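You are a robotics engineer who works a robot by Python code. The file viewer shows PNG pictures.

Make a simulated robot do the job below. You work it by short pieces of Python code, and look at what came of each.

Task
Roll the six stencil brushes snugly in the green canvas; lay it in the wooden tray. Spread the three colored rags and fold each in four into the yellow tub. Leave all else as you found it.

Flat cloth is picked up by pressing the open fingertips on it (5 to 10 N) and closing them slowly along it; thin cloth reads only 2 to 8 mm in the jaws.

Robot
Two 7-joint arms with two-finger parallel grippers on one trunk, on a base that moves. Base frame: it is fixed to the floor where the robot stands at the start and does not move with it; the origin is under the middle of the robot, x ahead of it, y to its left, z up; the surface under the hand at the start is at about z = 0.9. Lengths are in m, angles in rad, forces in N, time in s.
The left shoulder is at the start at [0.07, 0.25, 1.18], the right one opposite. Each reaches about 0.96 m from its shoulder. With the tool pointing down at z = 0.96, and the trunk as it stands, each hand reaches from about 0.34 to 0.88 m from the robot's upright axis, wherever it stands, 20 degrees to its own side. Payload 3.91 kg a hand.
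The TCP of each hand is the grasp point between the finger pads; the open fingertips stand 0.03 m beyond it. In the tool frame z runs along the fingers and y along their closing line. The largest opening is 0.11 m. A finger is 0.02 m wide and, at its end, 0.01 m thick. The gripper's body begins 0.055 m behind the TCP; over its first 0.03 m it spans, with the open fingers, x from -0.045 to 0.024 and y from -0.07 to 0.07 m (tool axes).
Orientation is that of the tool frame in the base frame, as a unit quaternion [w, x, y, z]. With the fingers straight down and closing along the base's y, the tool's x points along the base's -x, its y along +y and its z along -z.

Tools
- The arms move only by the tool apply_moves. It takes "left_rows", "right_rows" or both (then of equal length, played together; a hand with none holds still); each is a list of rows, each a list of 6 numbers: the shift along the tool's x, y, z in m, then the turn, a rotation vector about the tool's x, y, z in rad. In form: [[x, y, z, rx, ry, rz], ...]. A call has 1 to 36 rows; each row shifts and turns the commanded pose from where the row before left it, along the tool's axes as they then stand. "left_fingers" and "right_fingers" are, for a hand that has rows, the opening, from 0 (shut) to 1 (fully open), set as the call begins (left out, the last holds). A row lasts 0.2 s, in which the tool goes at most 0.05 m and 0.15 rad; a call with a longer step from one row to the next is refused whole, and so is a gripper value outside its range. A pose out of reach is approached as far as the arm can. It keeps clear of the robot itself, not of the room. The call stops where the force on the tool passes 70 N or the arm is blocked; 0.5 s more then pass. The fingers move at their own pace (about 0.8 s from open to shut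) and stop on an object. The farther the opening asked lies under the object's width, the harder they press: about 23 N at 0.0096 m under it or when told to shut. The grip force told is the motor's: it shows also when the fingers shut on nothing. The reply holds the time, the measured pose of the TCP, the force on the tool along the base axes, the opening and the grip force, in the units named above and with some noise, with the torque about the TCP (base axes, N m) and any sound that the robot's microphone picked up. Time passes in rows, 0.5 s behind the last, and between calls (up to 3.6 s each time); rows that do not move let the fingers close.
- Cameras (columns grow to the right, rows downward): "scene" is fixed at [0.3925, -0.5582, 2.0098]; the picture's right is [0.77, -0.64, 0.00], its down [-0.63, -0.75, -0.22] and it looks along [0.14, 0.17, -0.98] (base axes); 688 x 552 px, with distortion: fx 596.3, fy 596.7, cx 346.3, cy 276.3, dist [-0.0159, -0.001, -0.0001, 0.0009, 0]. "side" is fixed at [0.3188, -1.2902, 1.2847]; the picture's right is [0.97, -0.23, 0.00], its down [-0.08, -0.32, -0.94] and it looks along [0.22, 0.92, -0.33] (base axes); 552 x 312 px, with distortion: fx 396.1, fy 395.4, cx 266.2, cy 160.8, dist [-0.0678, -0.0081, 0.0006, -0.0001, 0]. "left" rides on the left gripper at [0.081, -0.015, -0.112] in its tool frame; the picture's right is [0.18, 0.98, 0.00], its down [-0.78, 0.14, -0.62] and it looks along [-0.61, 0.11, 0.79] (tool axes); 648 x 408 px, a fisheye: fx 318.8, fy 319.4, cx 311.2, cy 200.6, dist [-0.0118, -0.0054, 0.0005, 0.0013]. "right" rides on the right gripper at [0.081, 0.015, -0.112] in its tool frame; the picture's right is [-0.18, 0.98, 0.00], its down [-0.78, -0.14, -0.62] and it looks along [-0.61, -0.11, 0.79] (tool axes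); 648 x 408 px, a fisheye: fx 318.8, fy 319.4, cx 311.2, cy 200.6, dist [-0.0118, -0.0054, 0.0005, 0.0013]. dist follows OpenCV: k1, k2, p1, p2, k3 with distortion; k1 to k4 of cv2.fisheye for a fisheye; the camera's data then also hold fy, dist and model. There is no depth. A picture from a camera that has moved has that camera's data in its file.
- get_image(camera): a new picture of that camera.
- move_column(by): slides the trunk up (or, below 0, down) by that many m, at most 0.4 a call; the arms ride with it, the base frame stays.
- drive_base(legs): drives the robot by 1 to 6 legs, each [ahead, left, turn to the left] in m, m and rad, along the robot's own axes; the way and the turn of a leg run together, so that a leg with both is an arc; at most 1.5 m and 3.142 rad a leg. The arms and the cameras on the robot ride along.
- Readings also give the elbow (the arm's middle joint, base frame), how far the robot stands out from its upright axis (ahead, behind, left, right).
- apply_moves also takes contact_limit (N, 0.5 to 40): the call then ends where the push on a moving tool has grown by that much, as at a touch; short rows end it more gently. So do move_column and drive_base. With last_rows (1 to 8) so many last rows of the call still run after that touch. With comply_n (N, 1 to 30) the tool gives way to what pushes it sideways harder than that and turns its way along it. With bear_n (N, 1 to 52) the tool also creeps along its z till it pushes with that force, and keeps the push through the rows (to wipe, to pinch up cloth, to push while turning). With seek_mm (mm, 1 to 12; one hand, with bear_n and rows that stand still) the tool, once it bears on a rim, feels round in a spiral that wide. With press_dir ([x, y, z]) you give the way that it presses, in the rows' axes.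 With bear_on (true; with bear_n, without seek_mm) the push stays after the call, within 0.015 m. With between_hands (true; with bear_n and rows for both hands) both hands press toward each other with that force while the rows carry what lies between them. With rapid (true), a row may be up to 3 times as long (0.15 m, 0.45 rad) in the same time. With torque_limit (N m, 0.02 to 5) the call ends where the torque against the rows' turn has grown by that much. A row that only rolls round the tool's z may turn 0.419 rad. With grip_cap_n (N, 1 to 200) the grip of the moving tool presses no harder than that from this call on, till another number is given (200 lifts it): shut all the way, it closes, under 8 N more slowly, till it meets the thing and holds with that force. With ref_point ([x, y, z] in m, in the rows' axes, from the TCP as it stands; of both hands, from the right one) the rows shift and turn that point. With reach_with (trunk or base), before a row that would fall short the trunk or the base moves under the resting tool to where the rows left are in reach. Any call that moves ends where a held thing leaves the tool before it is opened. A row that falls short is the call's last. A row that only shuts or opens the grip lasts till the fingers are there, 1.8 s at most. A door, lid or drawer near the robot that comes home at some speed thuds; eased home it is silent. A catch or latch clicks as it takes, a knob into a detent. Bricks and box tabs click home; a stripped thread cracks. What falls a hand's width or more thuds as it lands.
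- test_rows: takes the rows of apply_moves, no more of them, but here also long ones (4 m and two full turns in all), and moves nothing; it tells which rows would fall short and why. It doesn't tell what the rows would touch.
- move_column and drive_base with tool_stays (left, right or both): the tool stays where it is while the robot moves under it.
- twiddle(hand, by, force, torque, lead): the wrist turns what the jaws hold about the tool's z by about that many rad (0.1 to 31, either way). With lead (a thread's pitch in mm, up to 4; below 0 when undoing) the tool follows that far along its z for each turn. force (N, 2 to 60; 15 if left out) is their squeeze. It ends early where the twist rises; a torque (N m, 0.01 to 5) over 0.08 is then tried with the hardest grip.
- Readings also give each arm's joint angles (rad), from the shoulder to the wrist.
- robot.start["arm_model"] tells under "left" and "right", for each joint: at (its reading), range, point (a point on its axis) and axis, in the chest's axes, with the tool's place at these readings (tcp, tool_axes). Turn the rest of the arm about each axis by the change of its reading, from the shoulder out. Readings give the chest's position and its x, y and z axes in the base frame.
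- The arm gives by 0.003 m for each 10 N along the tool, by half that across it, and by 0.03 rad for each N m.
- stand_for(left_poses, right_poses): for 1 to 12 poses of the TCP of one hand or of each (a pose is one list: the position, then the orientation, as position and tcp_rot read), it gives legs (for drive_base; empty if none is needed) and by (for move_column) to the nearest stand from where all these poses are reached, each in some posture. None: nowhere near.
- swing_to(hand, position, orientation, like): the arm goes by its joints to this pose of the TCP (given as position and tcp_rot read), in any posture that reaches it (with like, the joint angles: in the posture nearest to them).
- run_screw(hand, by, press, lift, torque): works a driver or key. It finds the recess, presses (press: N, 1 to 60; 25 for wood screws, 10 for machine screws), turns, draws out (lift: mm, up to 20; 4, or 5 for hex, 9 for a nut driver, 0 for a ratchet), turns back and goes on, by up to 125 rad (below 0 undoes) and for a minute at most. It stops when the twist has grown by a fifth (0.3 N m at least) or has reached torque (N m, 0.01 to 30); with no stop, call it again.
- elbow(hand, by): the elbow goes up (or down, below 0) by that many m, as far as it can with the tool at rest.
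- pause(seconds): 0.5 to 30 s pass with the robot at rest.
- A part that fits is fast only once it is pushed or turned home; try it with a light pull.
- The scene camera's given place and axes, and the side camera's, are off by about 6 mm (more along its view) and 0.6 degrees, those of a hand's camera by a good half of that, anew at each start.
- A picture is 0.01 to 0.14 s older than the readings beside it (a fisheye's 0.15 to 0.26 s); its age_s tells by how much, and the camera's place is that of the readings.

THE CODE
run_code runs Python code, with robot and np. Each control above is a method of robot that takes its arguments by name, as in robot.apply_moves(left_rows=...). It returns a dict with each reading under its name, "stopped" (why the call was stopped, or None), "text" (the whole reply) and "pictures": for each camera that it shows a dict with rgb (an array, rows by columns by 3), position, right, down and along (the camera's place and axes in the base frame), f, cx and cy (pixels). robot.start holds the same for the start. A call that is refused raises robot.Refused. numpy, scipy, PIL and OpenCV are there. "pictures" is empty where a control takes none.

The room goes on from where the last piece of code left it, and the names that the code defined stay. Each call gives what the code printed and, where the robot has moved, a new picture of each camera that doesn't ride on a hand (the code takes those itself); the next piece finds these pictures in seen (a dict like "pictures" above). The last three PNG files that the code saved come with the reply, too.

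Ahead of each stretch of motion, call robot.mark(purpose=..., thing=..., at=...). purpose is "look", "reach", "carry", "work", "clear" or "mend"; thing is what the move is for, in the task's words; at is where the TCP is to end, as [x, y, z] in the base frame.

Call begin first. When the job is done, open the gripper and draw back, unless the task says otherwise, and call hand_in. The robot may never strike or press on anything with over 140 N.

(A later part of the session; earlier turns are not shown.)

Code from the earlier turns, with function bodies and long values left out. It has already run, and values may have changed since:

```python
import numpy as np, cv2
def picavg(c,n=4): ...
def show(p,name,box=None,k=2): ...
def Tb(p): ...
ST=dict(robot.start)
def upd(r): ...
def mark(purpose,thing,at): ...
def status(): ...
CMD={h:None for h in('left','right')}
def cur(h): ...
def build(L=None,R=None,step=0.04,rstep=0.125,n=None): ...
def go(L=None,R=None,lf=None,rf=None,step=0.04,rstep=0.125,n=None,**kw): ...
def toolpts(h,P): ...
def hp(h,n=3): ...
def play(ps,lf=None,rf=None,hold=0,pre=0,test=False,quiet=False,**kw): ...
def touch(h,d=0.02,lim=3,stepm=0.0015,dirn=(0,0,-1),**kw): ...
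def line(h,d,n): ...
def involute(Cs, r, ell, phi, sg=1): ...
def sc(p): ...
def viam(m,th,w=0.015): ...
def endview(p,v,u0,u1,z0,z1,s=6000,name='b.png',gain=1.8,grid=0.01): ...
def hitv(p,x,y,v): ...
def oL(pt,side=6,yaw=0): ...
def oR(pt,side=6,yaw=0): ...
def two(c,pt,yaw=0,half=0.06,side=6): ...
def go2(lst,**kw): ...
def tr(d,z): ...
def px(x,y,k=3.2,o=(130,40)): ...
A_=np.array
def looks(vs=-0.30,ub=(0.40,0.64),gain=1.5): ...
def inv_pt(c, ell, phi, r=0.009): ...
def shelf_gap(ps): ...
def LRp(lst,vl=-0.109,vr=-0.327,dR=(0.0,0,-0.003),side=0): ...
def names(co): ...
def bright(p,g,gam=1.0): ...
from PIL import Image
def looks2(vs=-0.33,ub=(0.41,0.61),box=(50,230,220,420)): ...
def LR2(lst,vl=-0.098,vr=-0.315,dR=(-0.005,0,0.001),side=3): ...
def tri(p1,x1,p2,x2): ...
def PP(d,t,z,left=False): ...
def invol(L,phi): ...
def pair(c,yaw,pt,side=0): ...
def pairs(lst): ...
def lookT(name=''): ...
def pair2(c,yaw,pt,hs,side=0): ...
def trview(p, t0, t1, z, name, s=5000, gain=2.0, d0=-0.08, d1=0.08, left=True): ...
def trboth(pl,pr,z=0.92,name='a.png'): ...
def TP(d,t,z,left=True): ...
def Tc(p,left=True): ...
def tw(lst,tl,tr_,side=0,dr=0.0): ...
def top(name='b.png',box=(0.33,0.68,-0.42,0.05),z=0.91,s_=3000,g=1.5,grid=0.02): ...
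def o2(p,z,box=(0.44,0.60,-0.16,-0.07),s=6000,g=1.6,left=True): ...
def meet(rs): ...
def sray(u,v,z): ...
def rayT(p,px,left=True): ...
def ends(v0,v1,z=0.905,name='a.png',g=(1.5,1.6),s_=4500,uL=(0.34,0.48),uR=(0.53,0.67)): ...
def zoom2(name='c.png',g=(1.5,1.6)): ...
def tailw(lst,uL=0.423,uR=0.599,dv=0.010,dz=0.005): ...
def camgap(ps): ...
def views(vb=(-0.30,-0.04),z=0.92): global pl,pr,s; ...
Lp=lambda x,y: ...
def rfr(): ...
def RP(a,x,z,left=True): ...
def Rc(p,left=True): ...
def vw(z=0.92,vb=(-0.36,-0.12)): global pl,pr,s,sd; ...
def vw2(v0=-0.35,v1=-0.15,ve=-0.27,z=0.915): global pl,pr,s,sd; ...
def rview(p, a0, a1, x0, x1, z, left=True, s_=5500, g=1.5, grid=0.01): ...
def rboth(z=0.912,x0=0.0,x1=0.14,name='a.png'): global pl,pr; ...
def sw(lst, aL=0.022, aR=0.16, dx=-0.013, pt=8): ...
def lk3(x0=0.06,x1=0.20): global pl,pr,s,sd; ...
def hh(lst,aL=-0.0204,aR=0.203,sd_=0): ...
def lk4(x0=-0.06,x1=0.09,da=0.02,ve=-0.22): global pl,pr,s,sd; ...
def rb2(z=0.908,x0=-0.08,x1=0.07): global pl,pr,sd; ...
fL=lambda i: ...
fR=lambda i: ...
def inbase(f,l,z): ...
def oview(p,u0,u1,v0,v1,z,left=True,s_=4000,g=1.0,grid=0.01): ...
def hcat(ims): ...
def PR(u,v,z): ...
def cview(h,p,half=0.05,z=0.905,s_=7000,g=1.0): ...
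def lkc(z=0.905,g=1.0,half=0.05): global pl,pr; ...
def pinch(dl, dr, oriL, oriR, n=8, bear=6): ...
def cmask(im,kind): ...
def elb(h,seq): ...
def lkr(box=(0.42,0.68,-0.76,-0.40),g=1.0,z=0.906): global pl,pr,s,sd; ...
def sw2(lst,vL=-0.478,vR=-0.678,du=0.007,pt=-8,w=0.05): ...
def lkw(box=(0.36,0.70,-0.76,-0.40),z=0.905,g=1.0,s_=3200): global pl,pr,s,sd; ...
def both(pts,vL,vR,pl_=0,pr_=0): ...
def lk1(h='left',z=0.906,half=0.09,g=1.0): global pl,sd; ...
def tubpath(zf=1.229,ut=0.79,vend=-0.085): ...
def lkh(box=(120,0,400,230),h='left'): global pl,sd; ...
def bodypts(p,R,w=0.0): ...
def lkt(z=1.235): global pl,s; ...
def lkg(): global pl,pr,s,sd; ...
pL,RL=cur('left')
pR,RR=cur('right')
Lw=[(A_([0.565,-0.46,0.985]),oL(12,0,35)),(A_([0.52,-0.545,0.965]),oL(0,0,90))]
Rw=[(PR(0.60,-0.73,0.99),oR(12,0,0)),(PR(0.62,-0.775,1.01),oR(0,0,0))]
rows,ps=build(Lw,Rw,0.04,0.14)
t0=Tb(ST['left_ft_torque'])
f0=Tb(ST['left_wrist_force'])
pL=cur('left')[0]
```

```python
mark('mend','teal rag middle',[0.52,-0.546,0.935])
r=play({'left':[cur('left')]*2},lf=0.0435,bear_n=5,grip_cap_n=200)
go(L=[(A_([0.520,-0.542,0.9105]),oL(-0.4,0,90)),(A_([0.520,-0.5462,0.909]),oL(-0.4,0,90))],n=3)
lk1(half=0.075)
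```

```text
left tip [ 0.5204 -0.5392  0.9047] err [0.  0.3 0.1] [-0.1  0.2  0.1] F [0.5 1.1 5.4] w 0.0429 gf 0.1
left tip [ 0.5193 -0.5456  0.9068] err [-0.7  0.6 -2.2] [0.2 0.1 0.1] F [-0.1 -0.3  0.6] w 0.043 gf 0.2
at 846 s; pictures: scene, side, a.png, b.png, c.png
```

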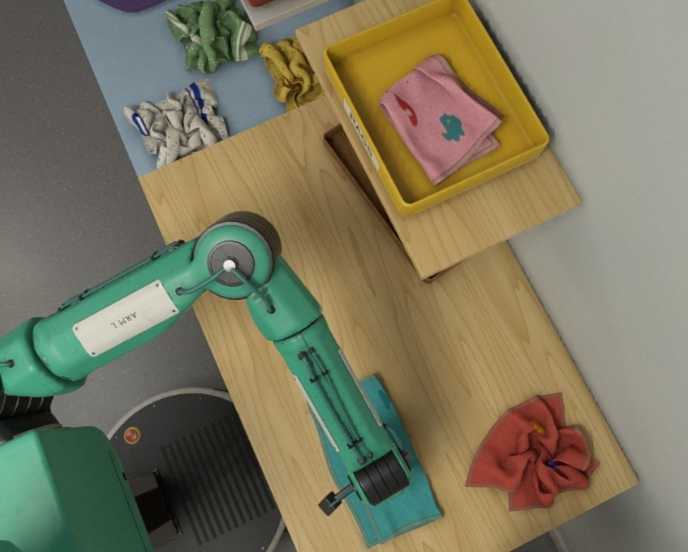

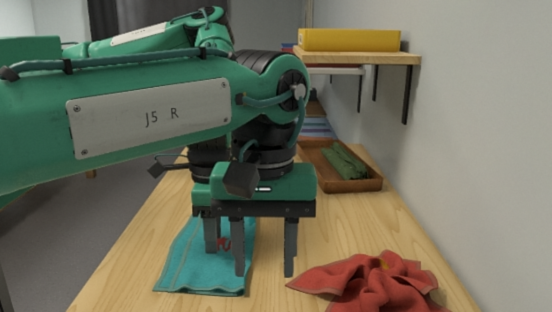

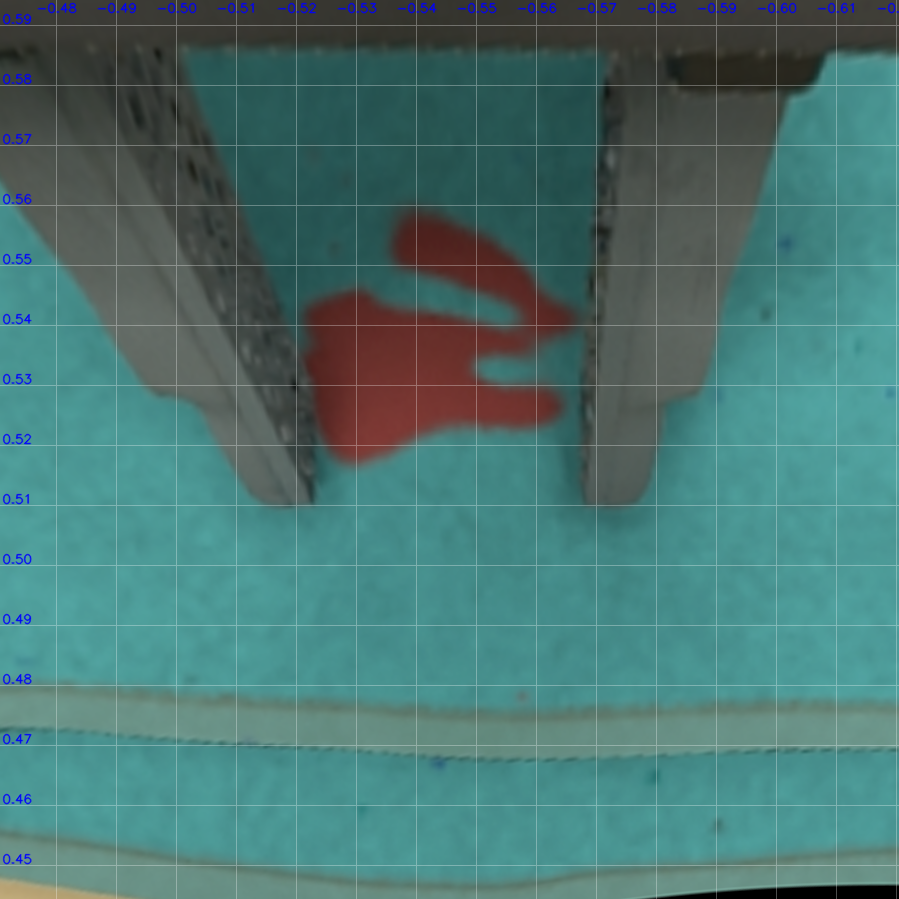

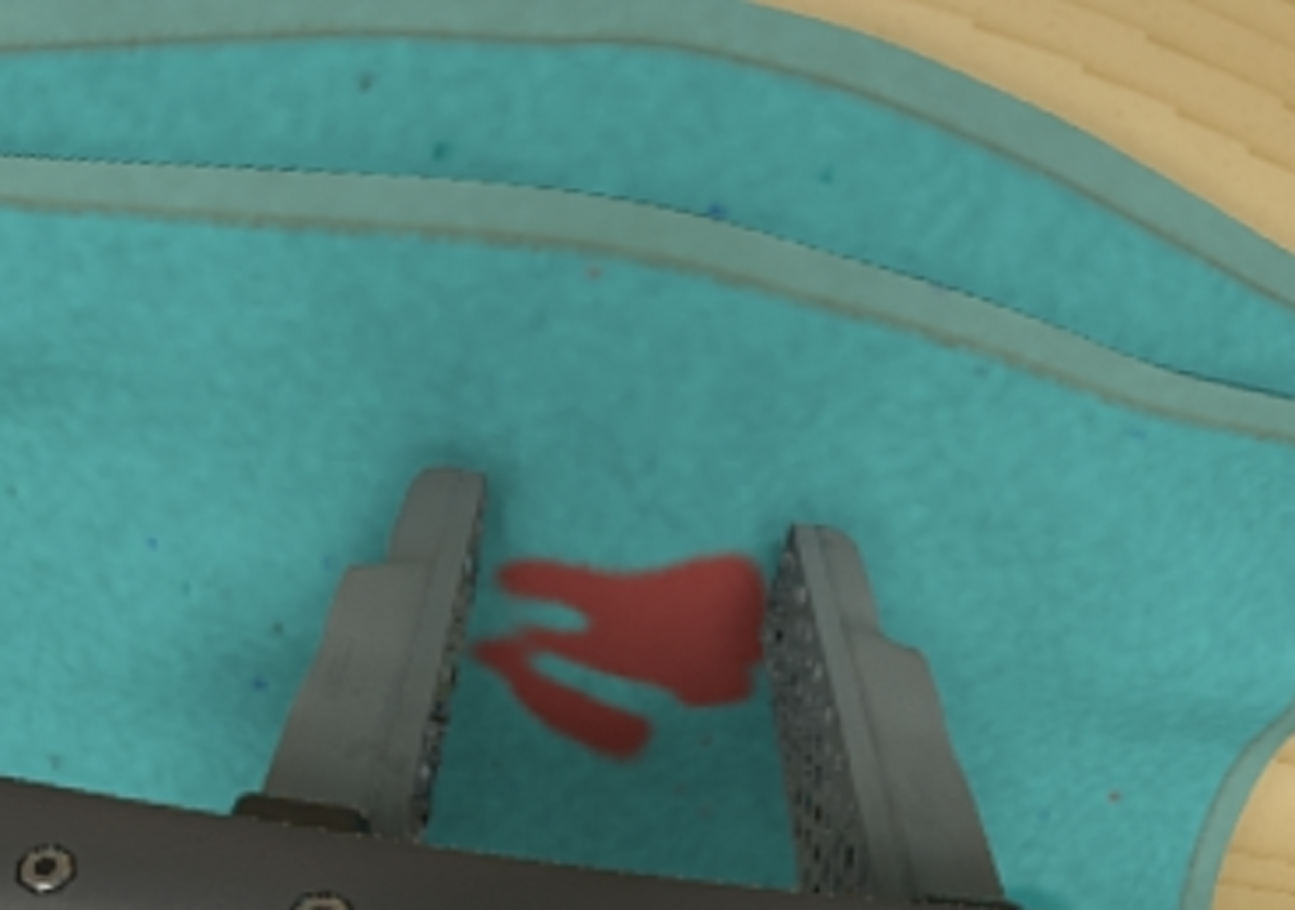

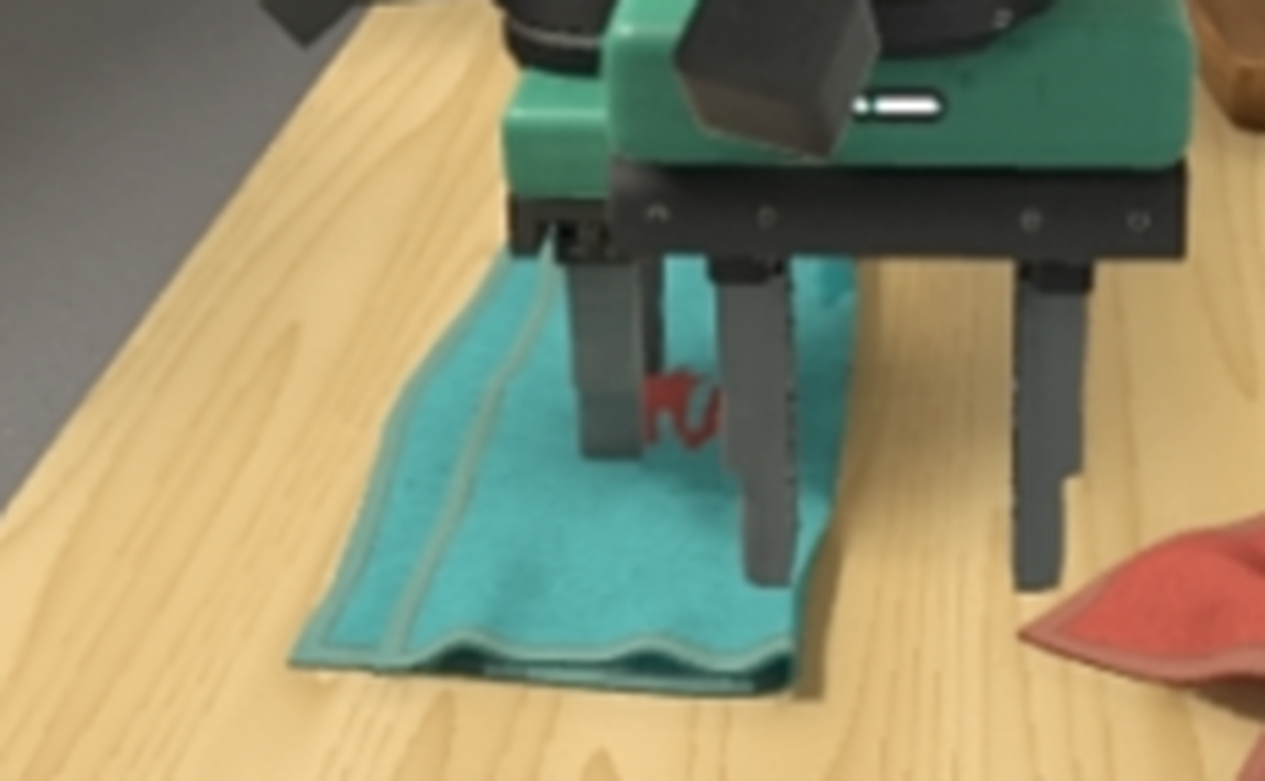

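```python
mark('reach','teal rag middle',[0.52,-0.5475,0.935])
go(L=[(A_([0.520,-0.5477,0.9062]),oL(-0.35,0,90))],n=1)
t0=Tb(ST['left_ft_torque'])
r=play({'left':[cur('left')]*3},bear_n=7)
d=(Tb(ST['left_ft_torque'])-t0); print(d.round(3))
pt=-0.35-float(np.clip(d[0]/0.25,-0.5,0.5)); print(pt)
r=play({'left':[(cur('left')[0],oL(pt,0,90))]*17},lf=0,bear_n=7,grip_cap_n=7.8)
print((Tb(ST['left_ft_torque'])-t0).round(3))
lk1(half=0.13)
```

```text
left tip [ 0.5208 -0.5476  0.9065] err [0.8 0.1 0.3] [ 0.3  0.1 -0.3] F [-0.1 -0.3  0.7] w 0.043 gf 0.0
left tip [ 0.5204 -0.5484  0.9045] err [-0.5 -0.9 -2. ] [-0.2 -0.1 -0. ] F [-0.8  1.   6.5] w 0.0429 gf 0.1
[-0.092 -0.044  0.   ]
0.017228655826887818
left tip [ 0.5201 -0.5487  0.9045] err [-0.3 -0.3 -0. ] [ 0.1 -0.1  0. ] F [-0.9 -0.1  7.1] w 0.0038 gf 7.1
[-0.015  0.058  0.   ]
at 852 s; pictures: scene, side, a.png, b.png, c.png
```

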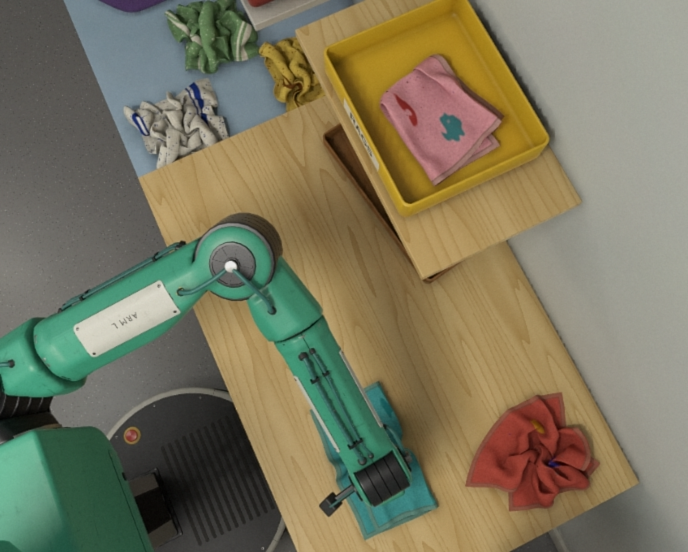

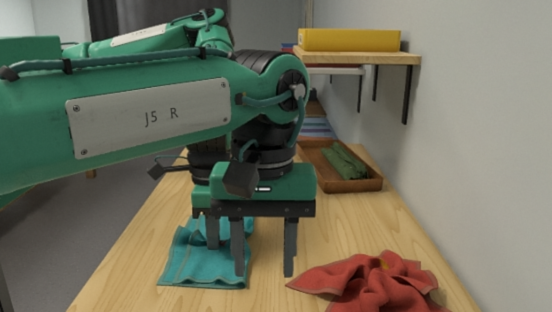

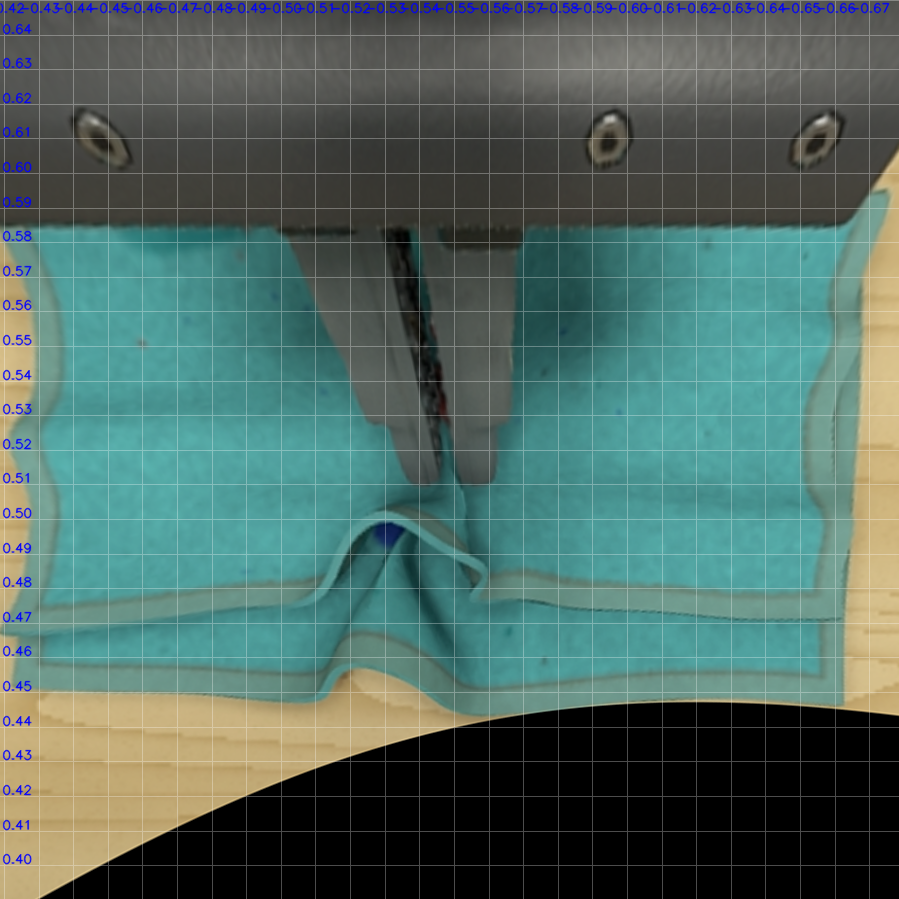

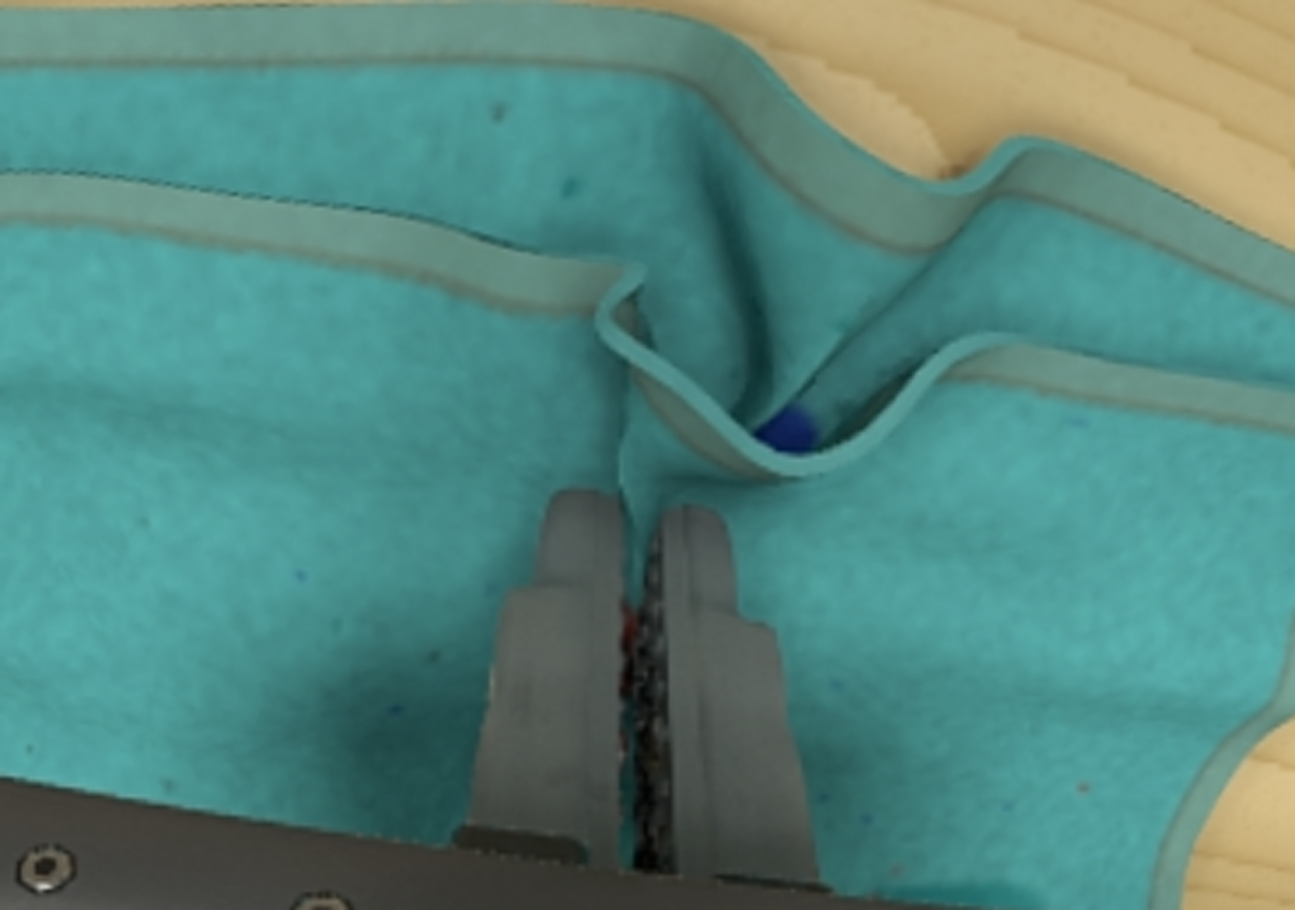

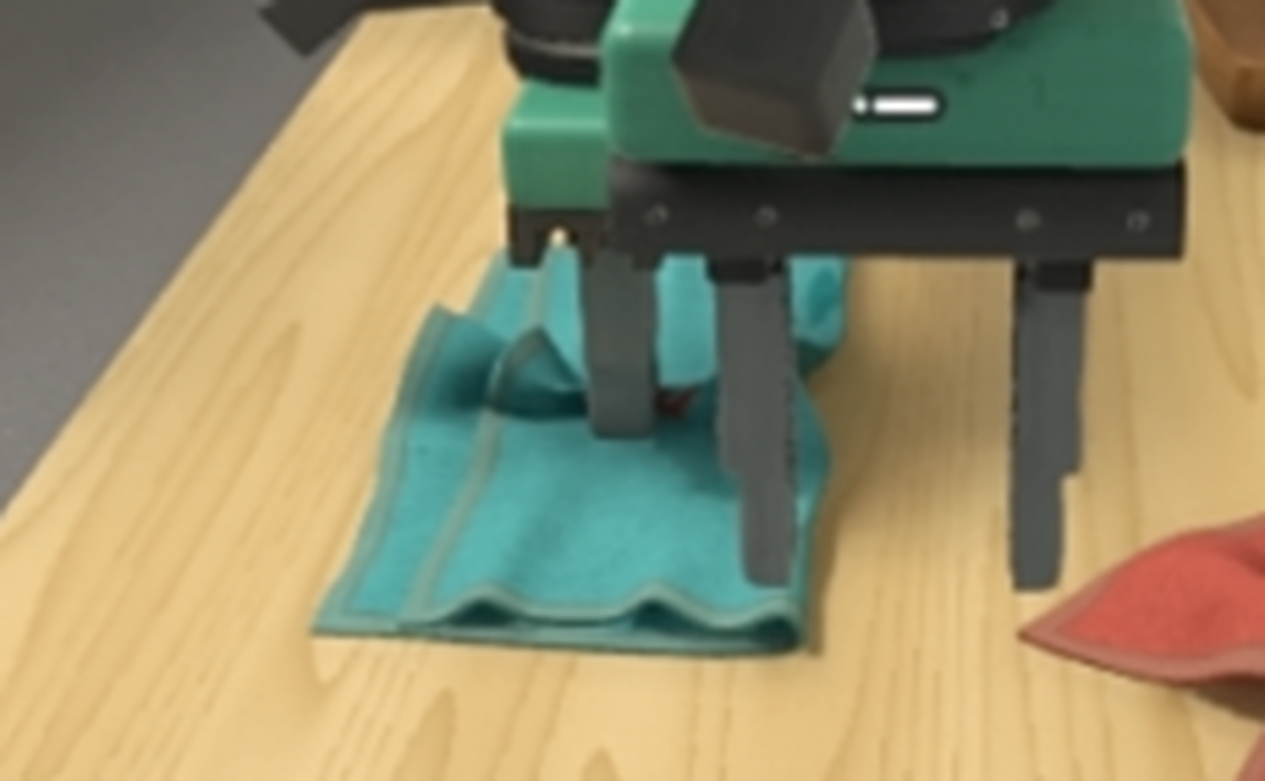

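```python
mark('work','teal rag',[0.52,-0.5485,0.995])
go(L=[(A_([0.5205,-0.5485,0.968]),oL(0,0,90))],lf=0,grip_cap_n=200,pre=1,n=6,hold=1)
lk1(half=0.13)
```

```text
left tip [ 0.5209 -0.548   0.9652] err [ 0.4  0.5 -2.8] [-0.2  0.1  0. ] F [-0.  -0.2  0.5] w 0.0037 gf 7.0
at 854 s; pictures: scene, side, a.png, b.png, c.png
```

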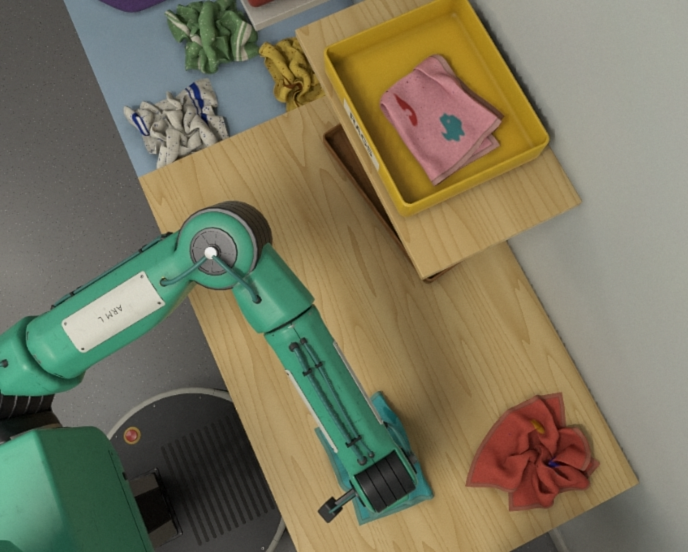

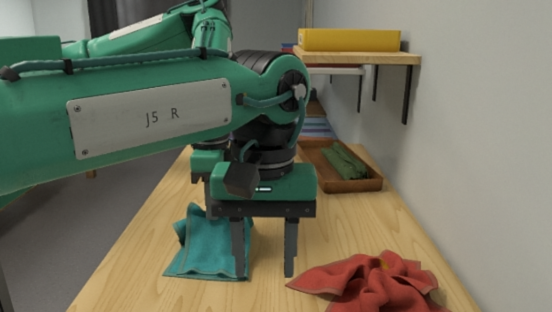

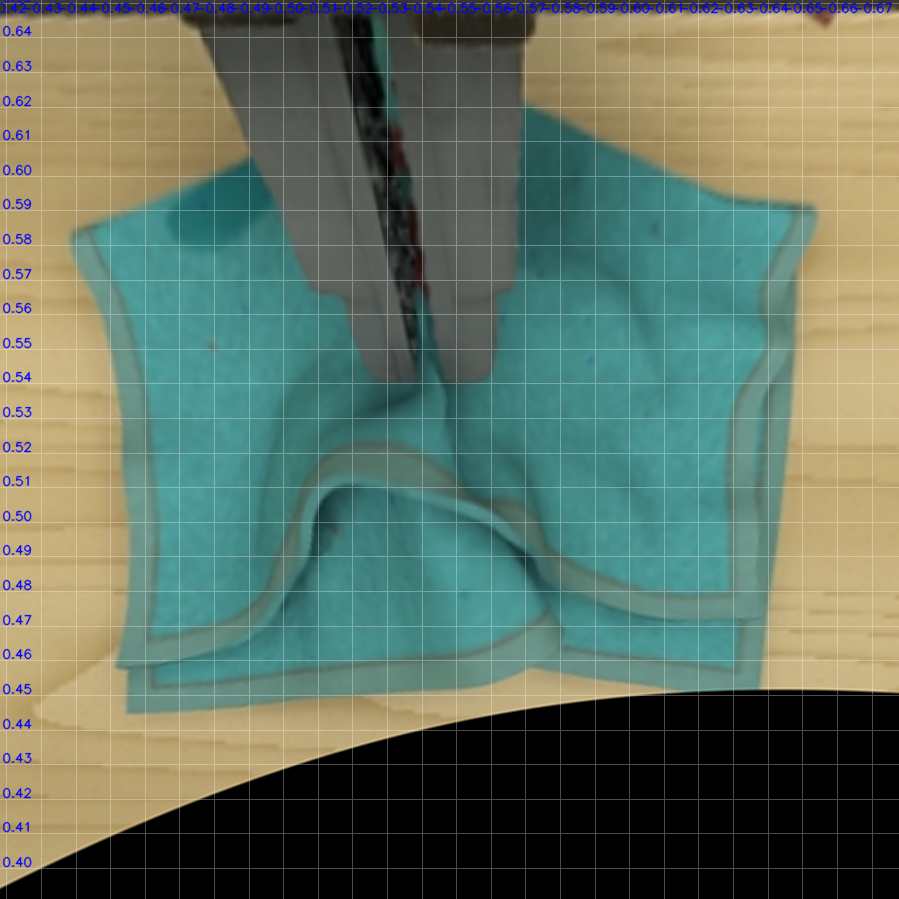

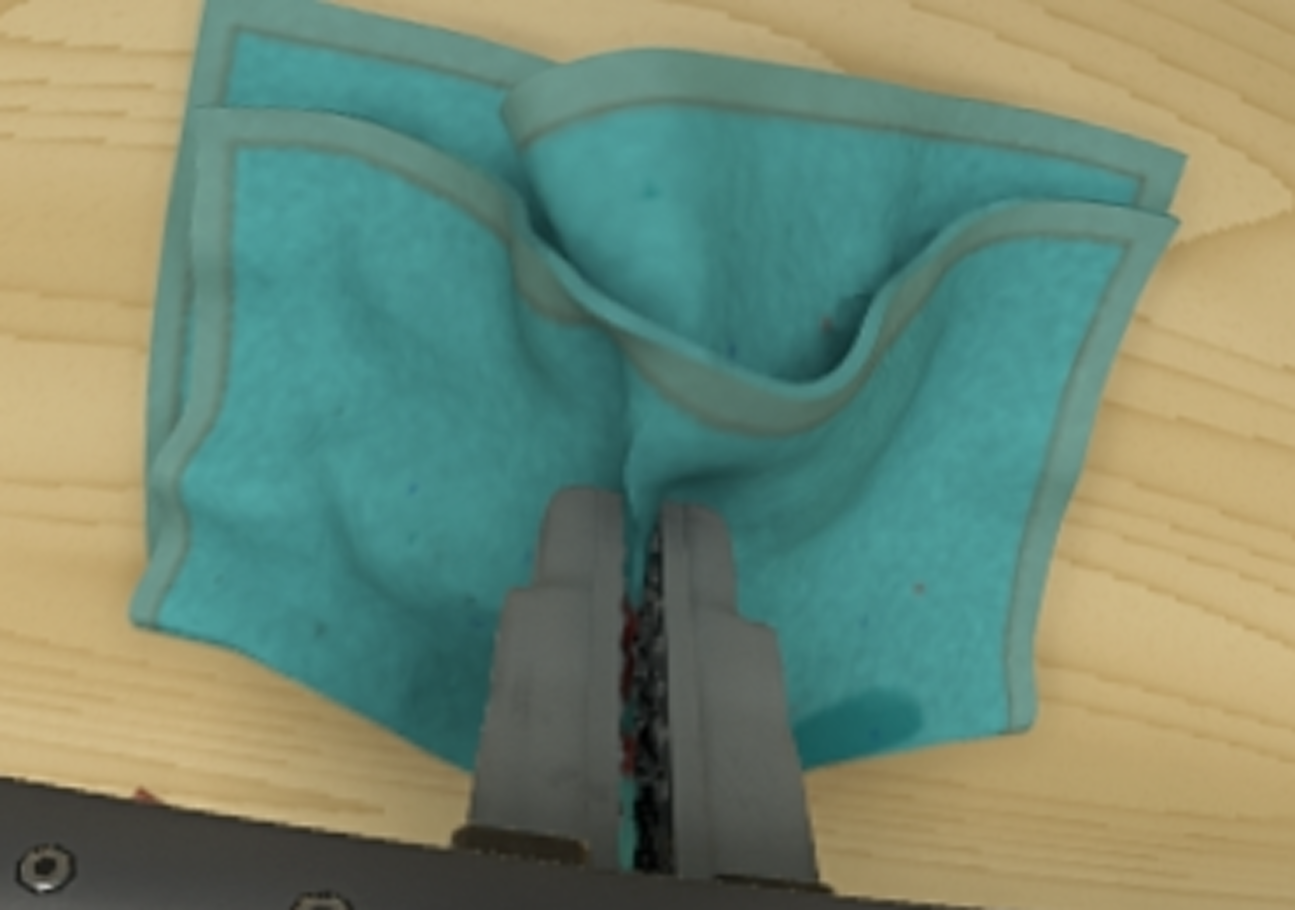

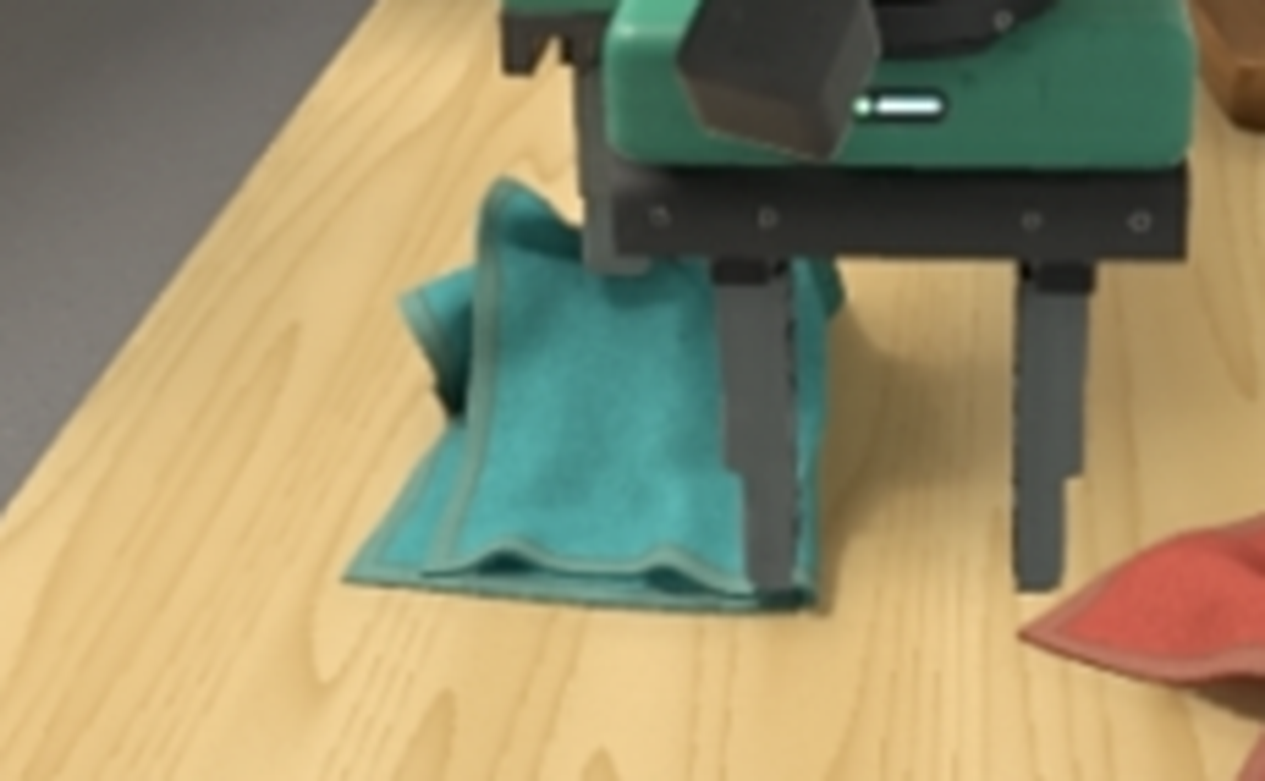

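```python
sd=picavg('side',12); pl=hp('left',10)
Image.fromarray(cv2.resize(bright(pl,1.6,0.7)['rgb'][0:170,230:420],None,fx=6,fy=6,interpolation=cv2.INTER_CUBIC)).save('a.png')
show(bright(sd,1.5,0.8),'c.png',(150,190,270,290),10)
status()
```

```text
left tip [ 0.5209 -0.548   0.9652] z [-0. -0. -1.] y [-0.  1. -0.] F [-0.  -0.2  0.5] w 0.0037 gf 7.0 elb [ 0.46 -0.2   1.3 ] q [ 1.91  0.08 -1.92  1.66  1.9  -1.24  1.47]
right tip [ 0.6171 -0.7748  1.0066] z [-0.  0. -1.] y [-1.  0.  0.] F [-0.4  0.6  0.4] w 0.0454 gf 0.1 elb [ 0.33 -1.02  1.22] q [ 1.75  0.92 -1.67  1.7   1.68 -1.6  -0.79]
base [ 0.009 -0.463] 0.2 chest z 1.1736 t 853.7 stopped None
at 854 s; pictures: a.png, c.png
```

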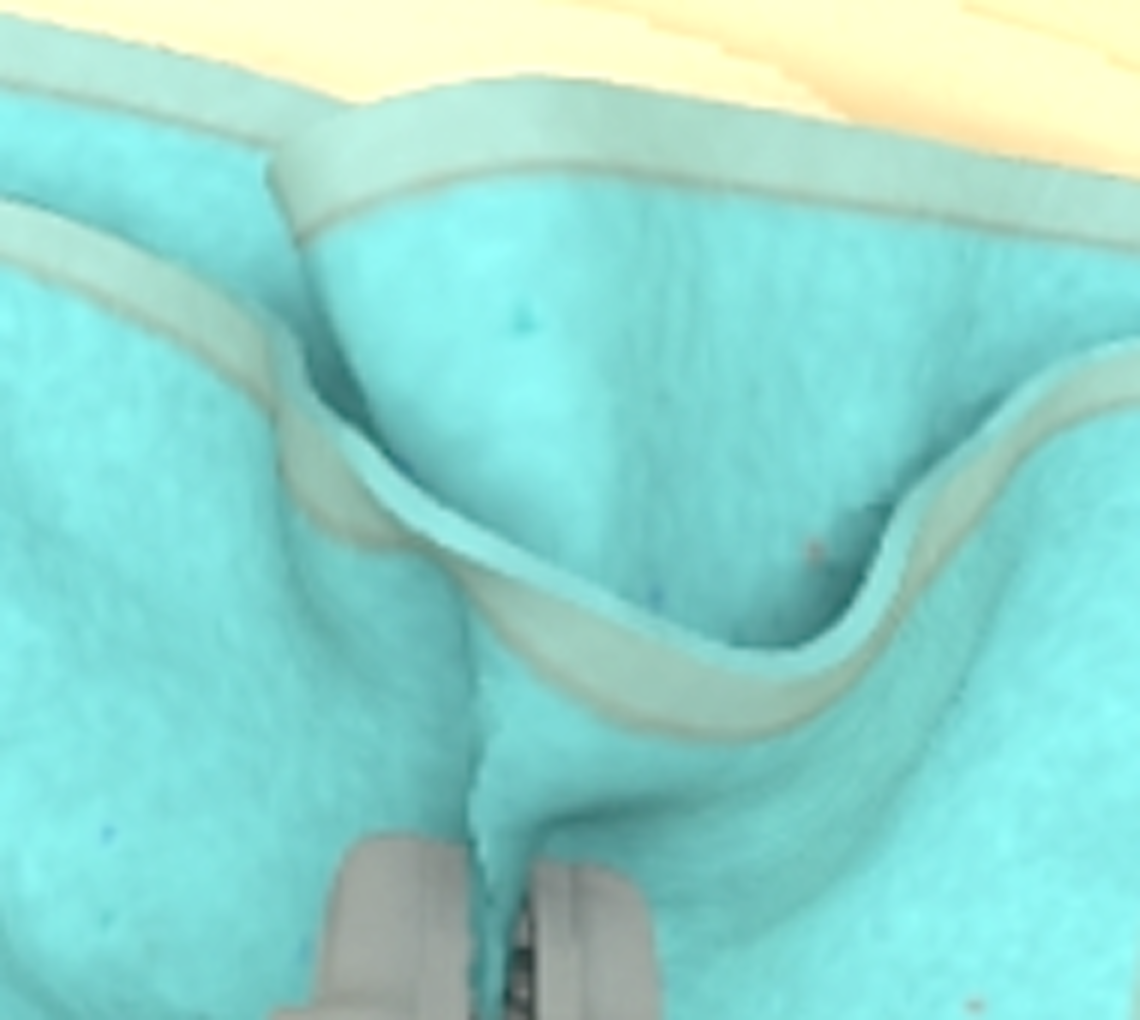

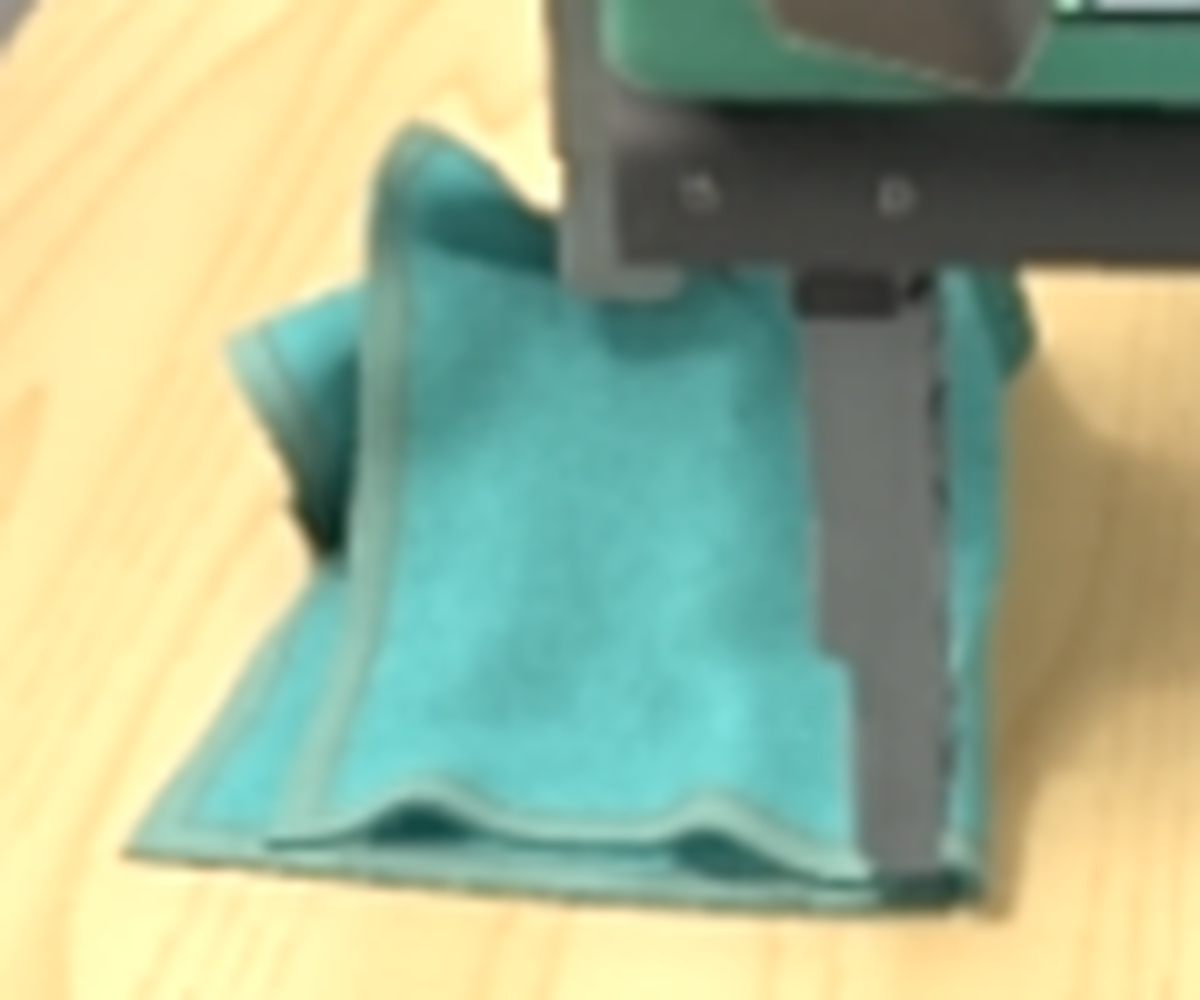

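```python
mark('carry','teal rag',[0.80,-0.095,1.29])
r=upd(robot.move_column(by=0.29)); print(r['stopped']); CMD['left']=CMD['right']=None
status()
lkh()
```

```text
None
left tip [ 0.5213 -0.5482  1.2545] z [-0. -0. -1.] y [-0.  1. -0.] F [-0.2 -0.4  0.1] w 0.0037 gf 7.1 elb [ 0.46 -0.2   1.59] q [ 1.91  0.08 -1.92  1.67  1.9  -1.23  1.47]
right tip [ 0.6175 -0.7757  1.2954] z [-0.  0. -1.] y [-1.  0.  0.] F [-0.3  0.4  0.6] w 0.0454 gf 0.0 elb [ 0.33 -1.02  1.51] q [ 1.75  0.92 -1.67  1.7   1.68 -1.6  -0.79]
base [ 0.009 -0.463] 0.2 chest z 1.4624 t 858.2 stopped None
at 859 s; pictures: scene, side, b.png, c.png
```

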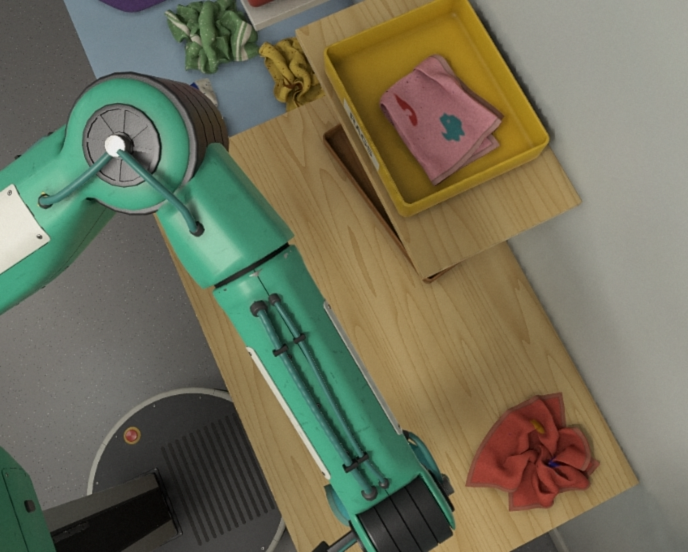

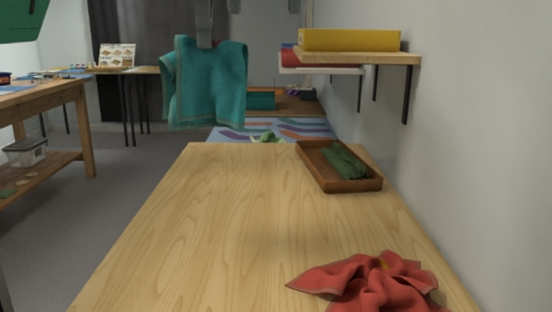

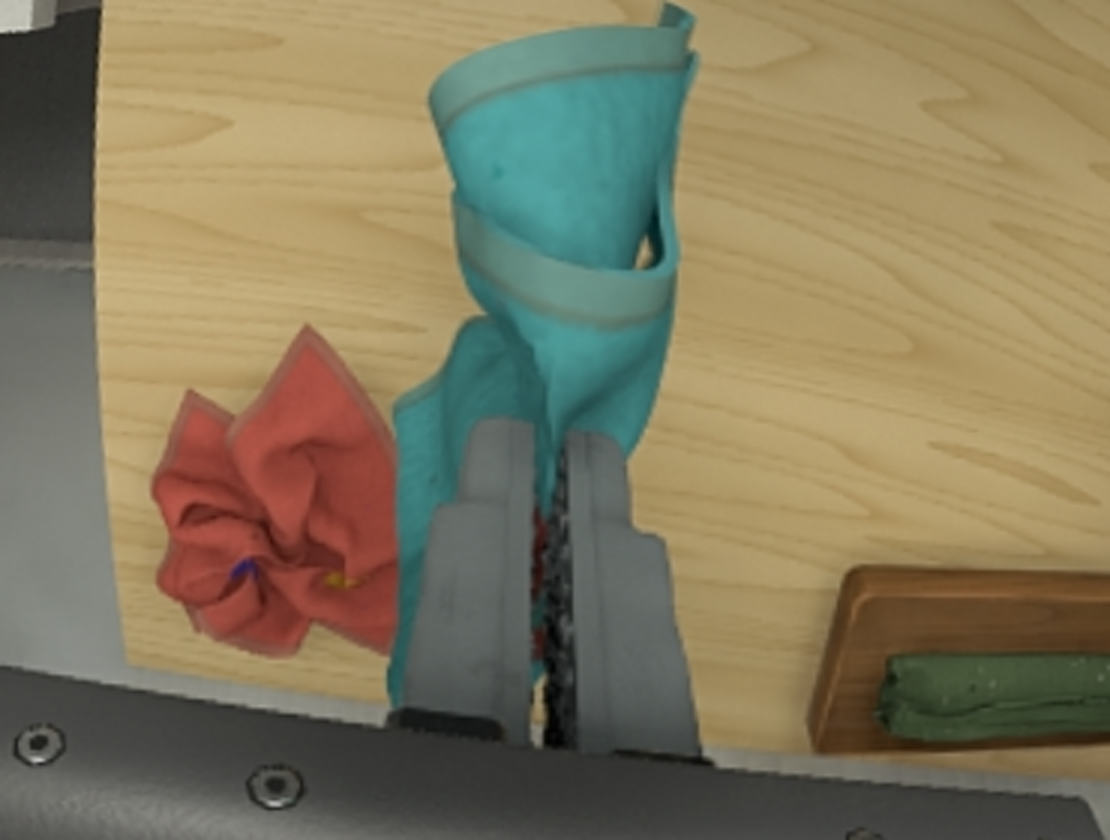

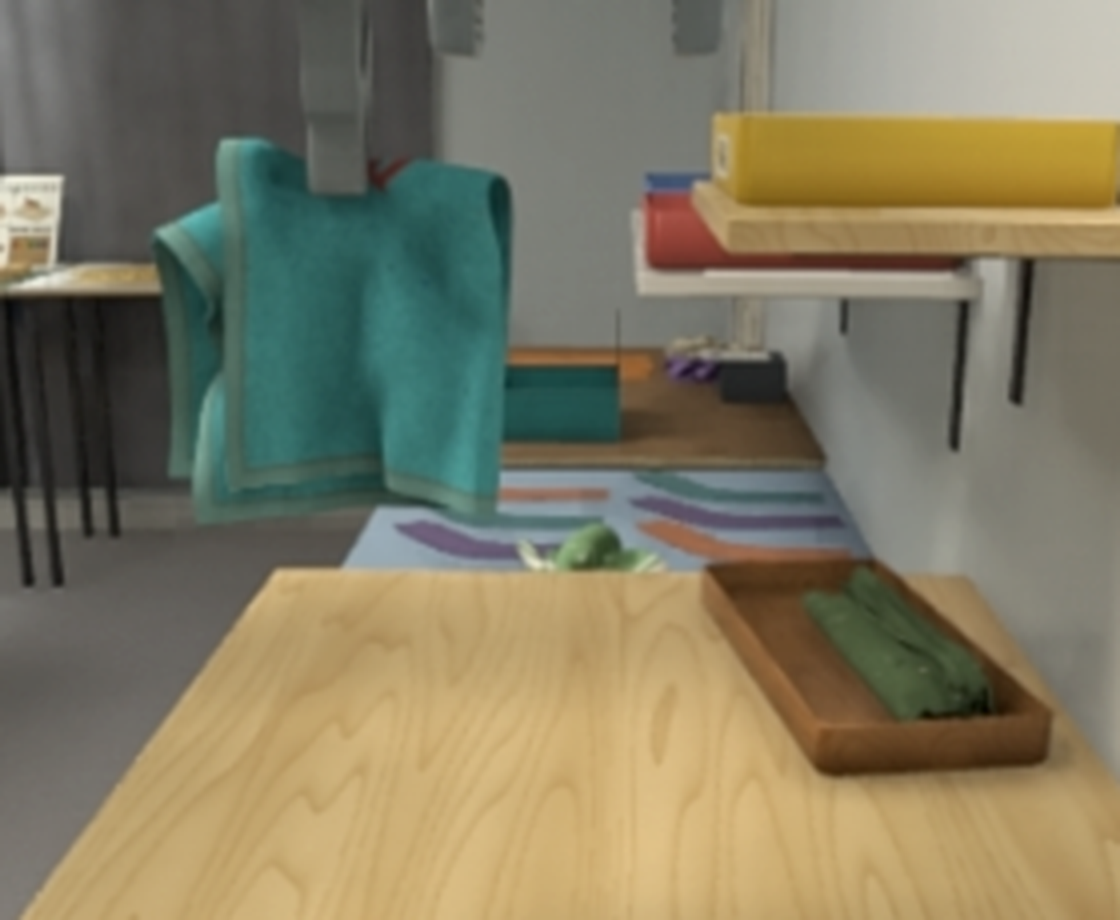

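```python
Lw=[(A_([0.61,-0.49,1.365]),oL(0,0,90)),(A_([0.75,-0.39,1.395]),oL(0,0,90)),(A_([0.797,-0.31,1.375]),oL(0,0,90))]
elb('left',Lw)
go(L=Lw,step=0.03)
Lw=[(A_([0.80,-0.25,1.355]),oL(3,0,90)),(A_([0.80,-0.19,1.325]),oL(13,0,90)),(A_([0.80,-0.135,1.30]),oL(24,0,90)),(A_([0.80,-0.098,1.282]),oL(31,0,90))]
elb('left',Lw[-1:])
go(L=Lw,step=0.014,hold=1)
lkt(1.25)
```

```text
left [ 1.99  0.18 -1.84  1.43  2.01 -1.46  1.17] 0.0 elb [ 0.45 -0.16  1.62] wr [ 0.61 -0.49  1.59] dcam 1.08
left [ 1.93  0.17 -1.86  0.93  1.98 -1.6   0.72] 0.0 elb [ 0.46 -0.16  1.6 ] wr [ 0.75 -0.39  1.62] dcam 1.07
left [ 1.87  0.21 -1.89  0.75  1.95 -1.61  0.5 ] 0.0 elb [ 0.46 -0.15  1.57] wr [ 0.8  -0.31  1.6 ] dcam 1.08
left tip [ 0.7963 -0.3092  1.3758] err [-0.7  0.8  0.8] [-0.   0.1  0. ] F [-0.4 -0.3  0.6] w 0.0037 gf 6.8
left [ 1.61  0.58 -1.66  0.58  2.19 -1.56 -0.01] 0.0 elb [ 0.43 -0.01  1.47] wr [0.8  0.02 1.47] dcam 1.2
left tip [ 0.7988 -0.098   1.2823] err [-1.2  0.   0.3] [0.3 0.  0.2] F [-0.1 -0.   0.7] w 0.0037 gf 6.8
at 868 s; pictures: scene, side, b.png, a.png
```

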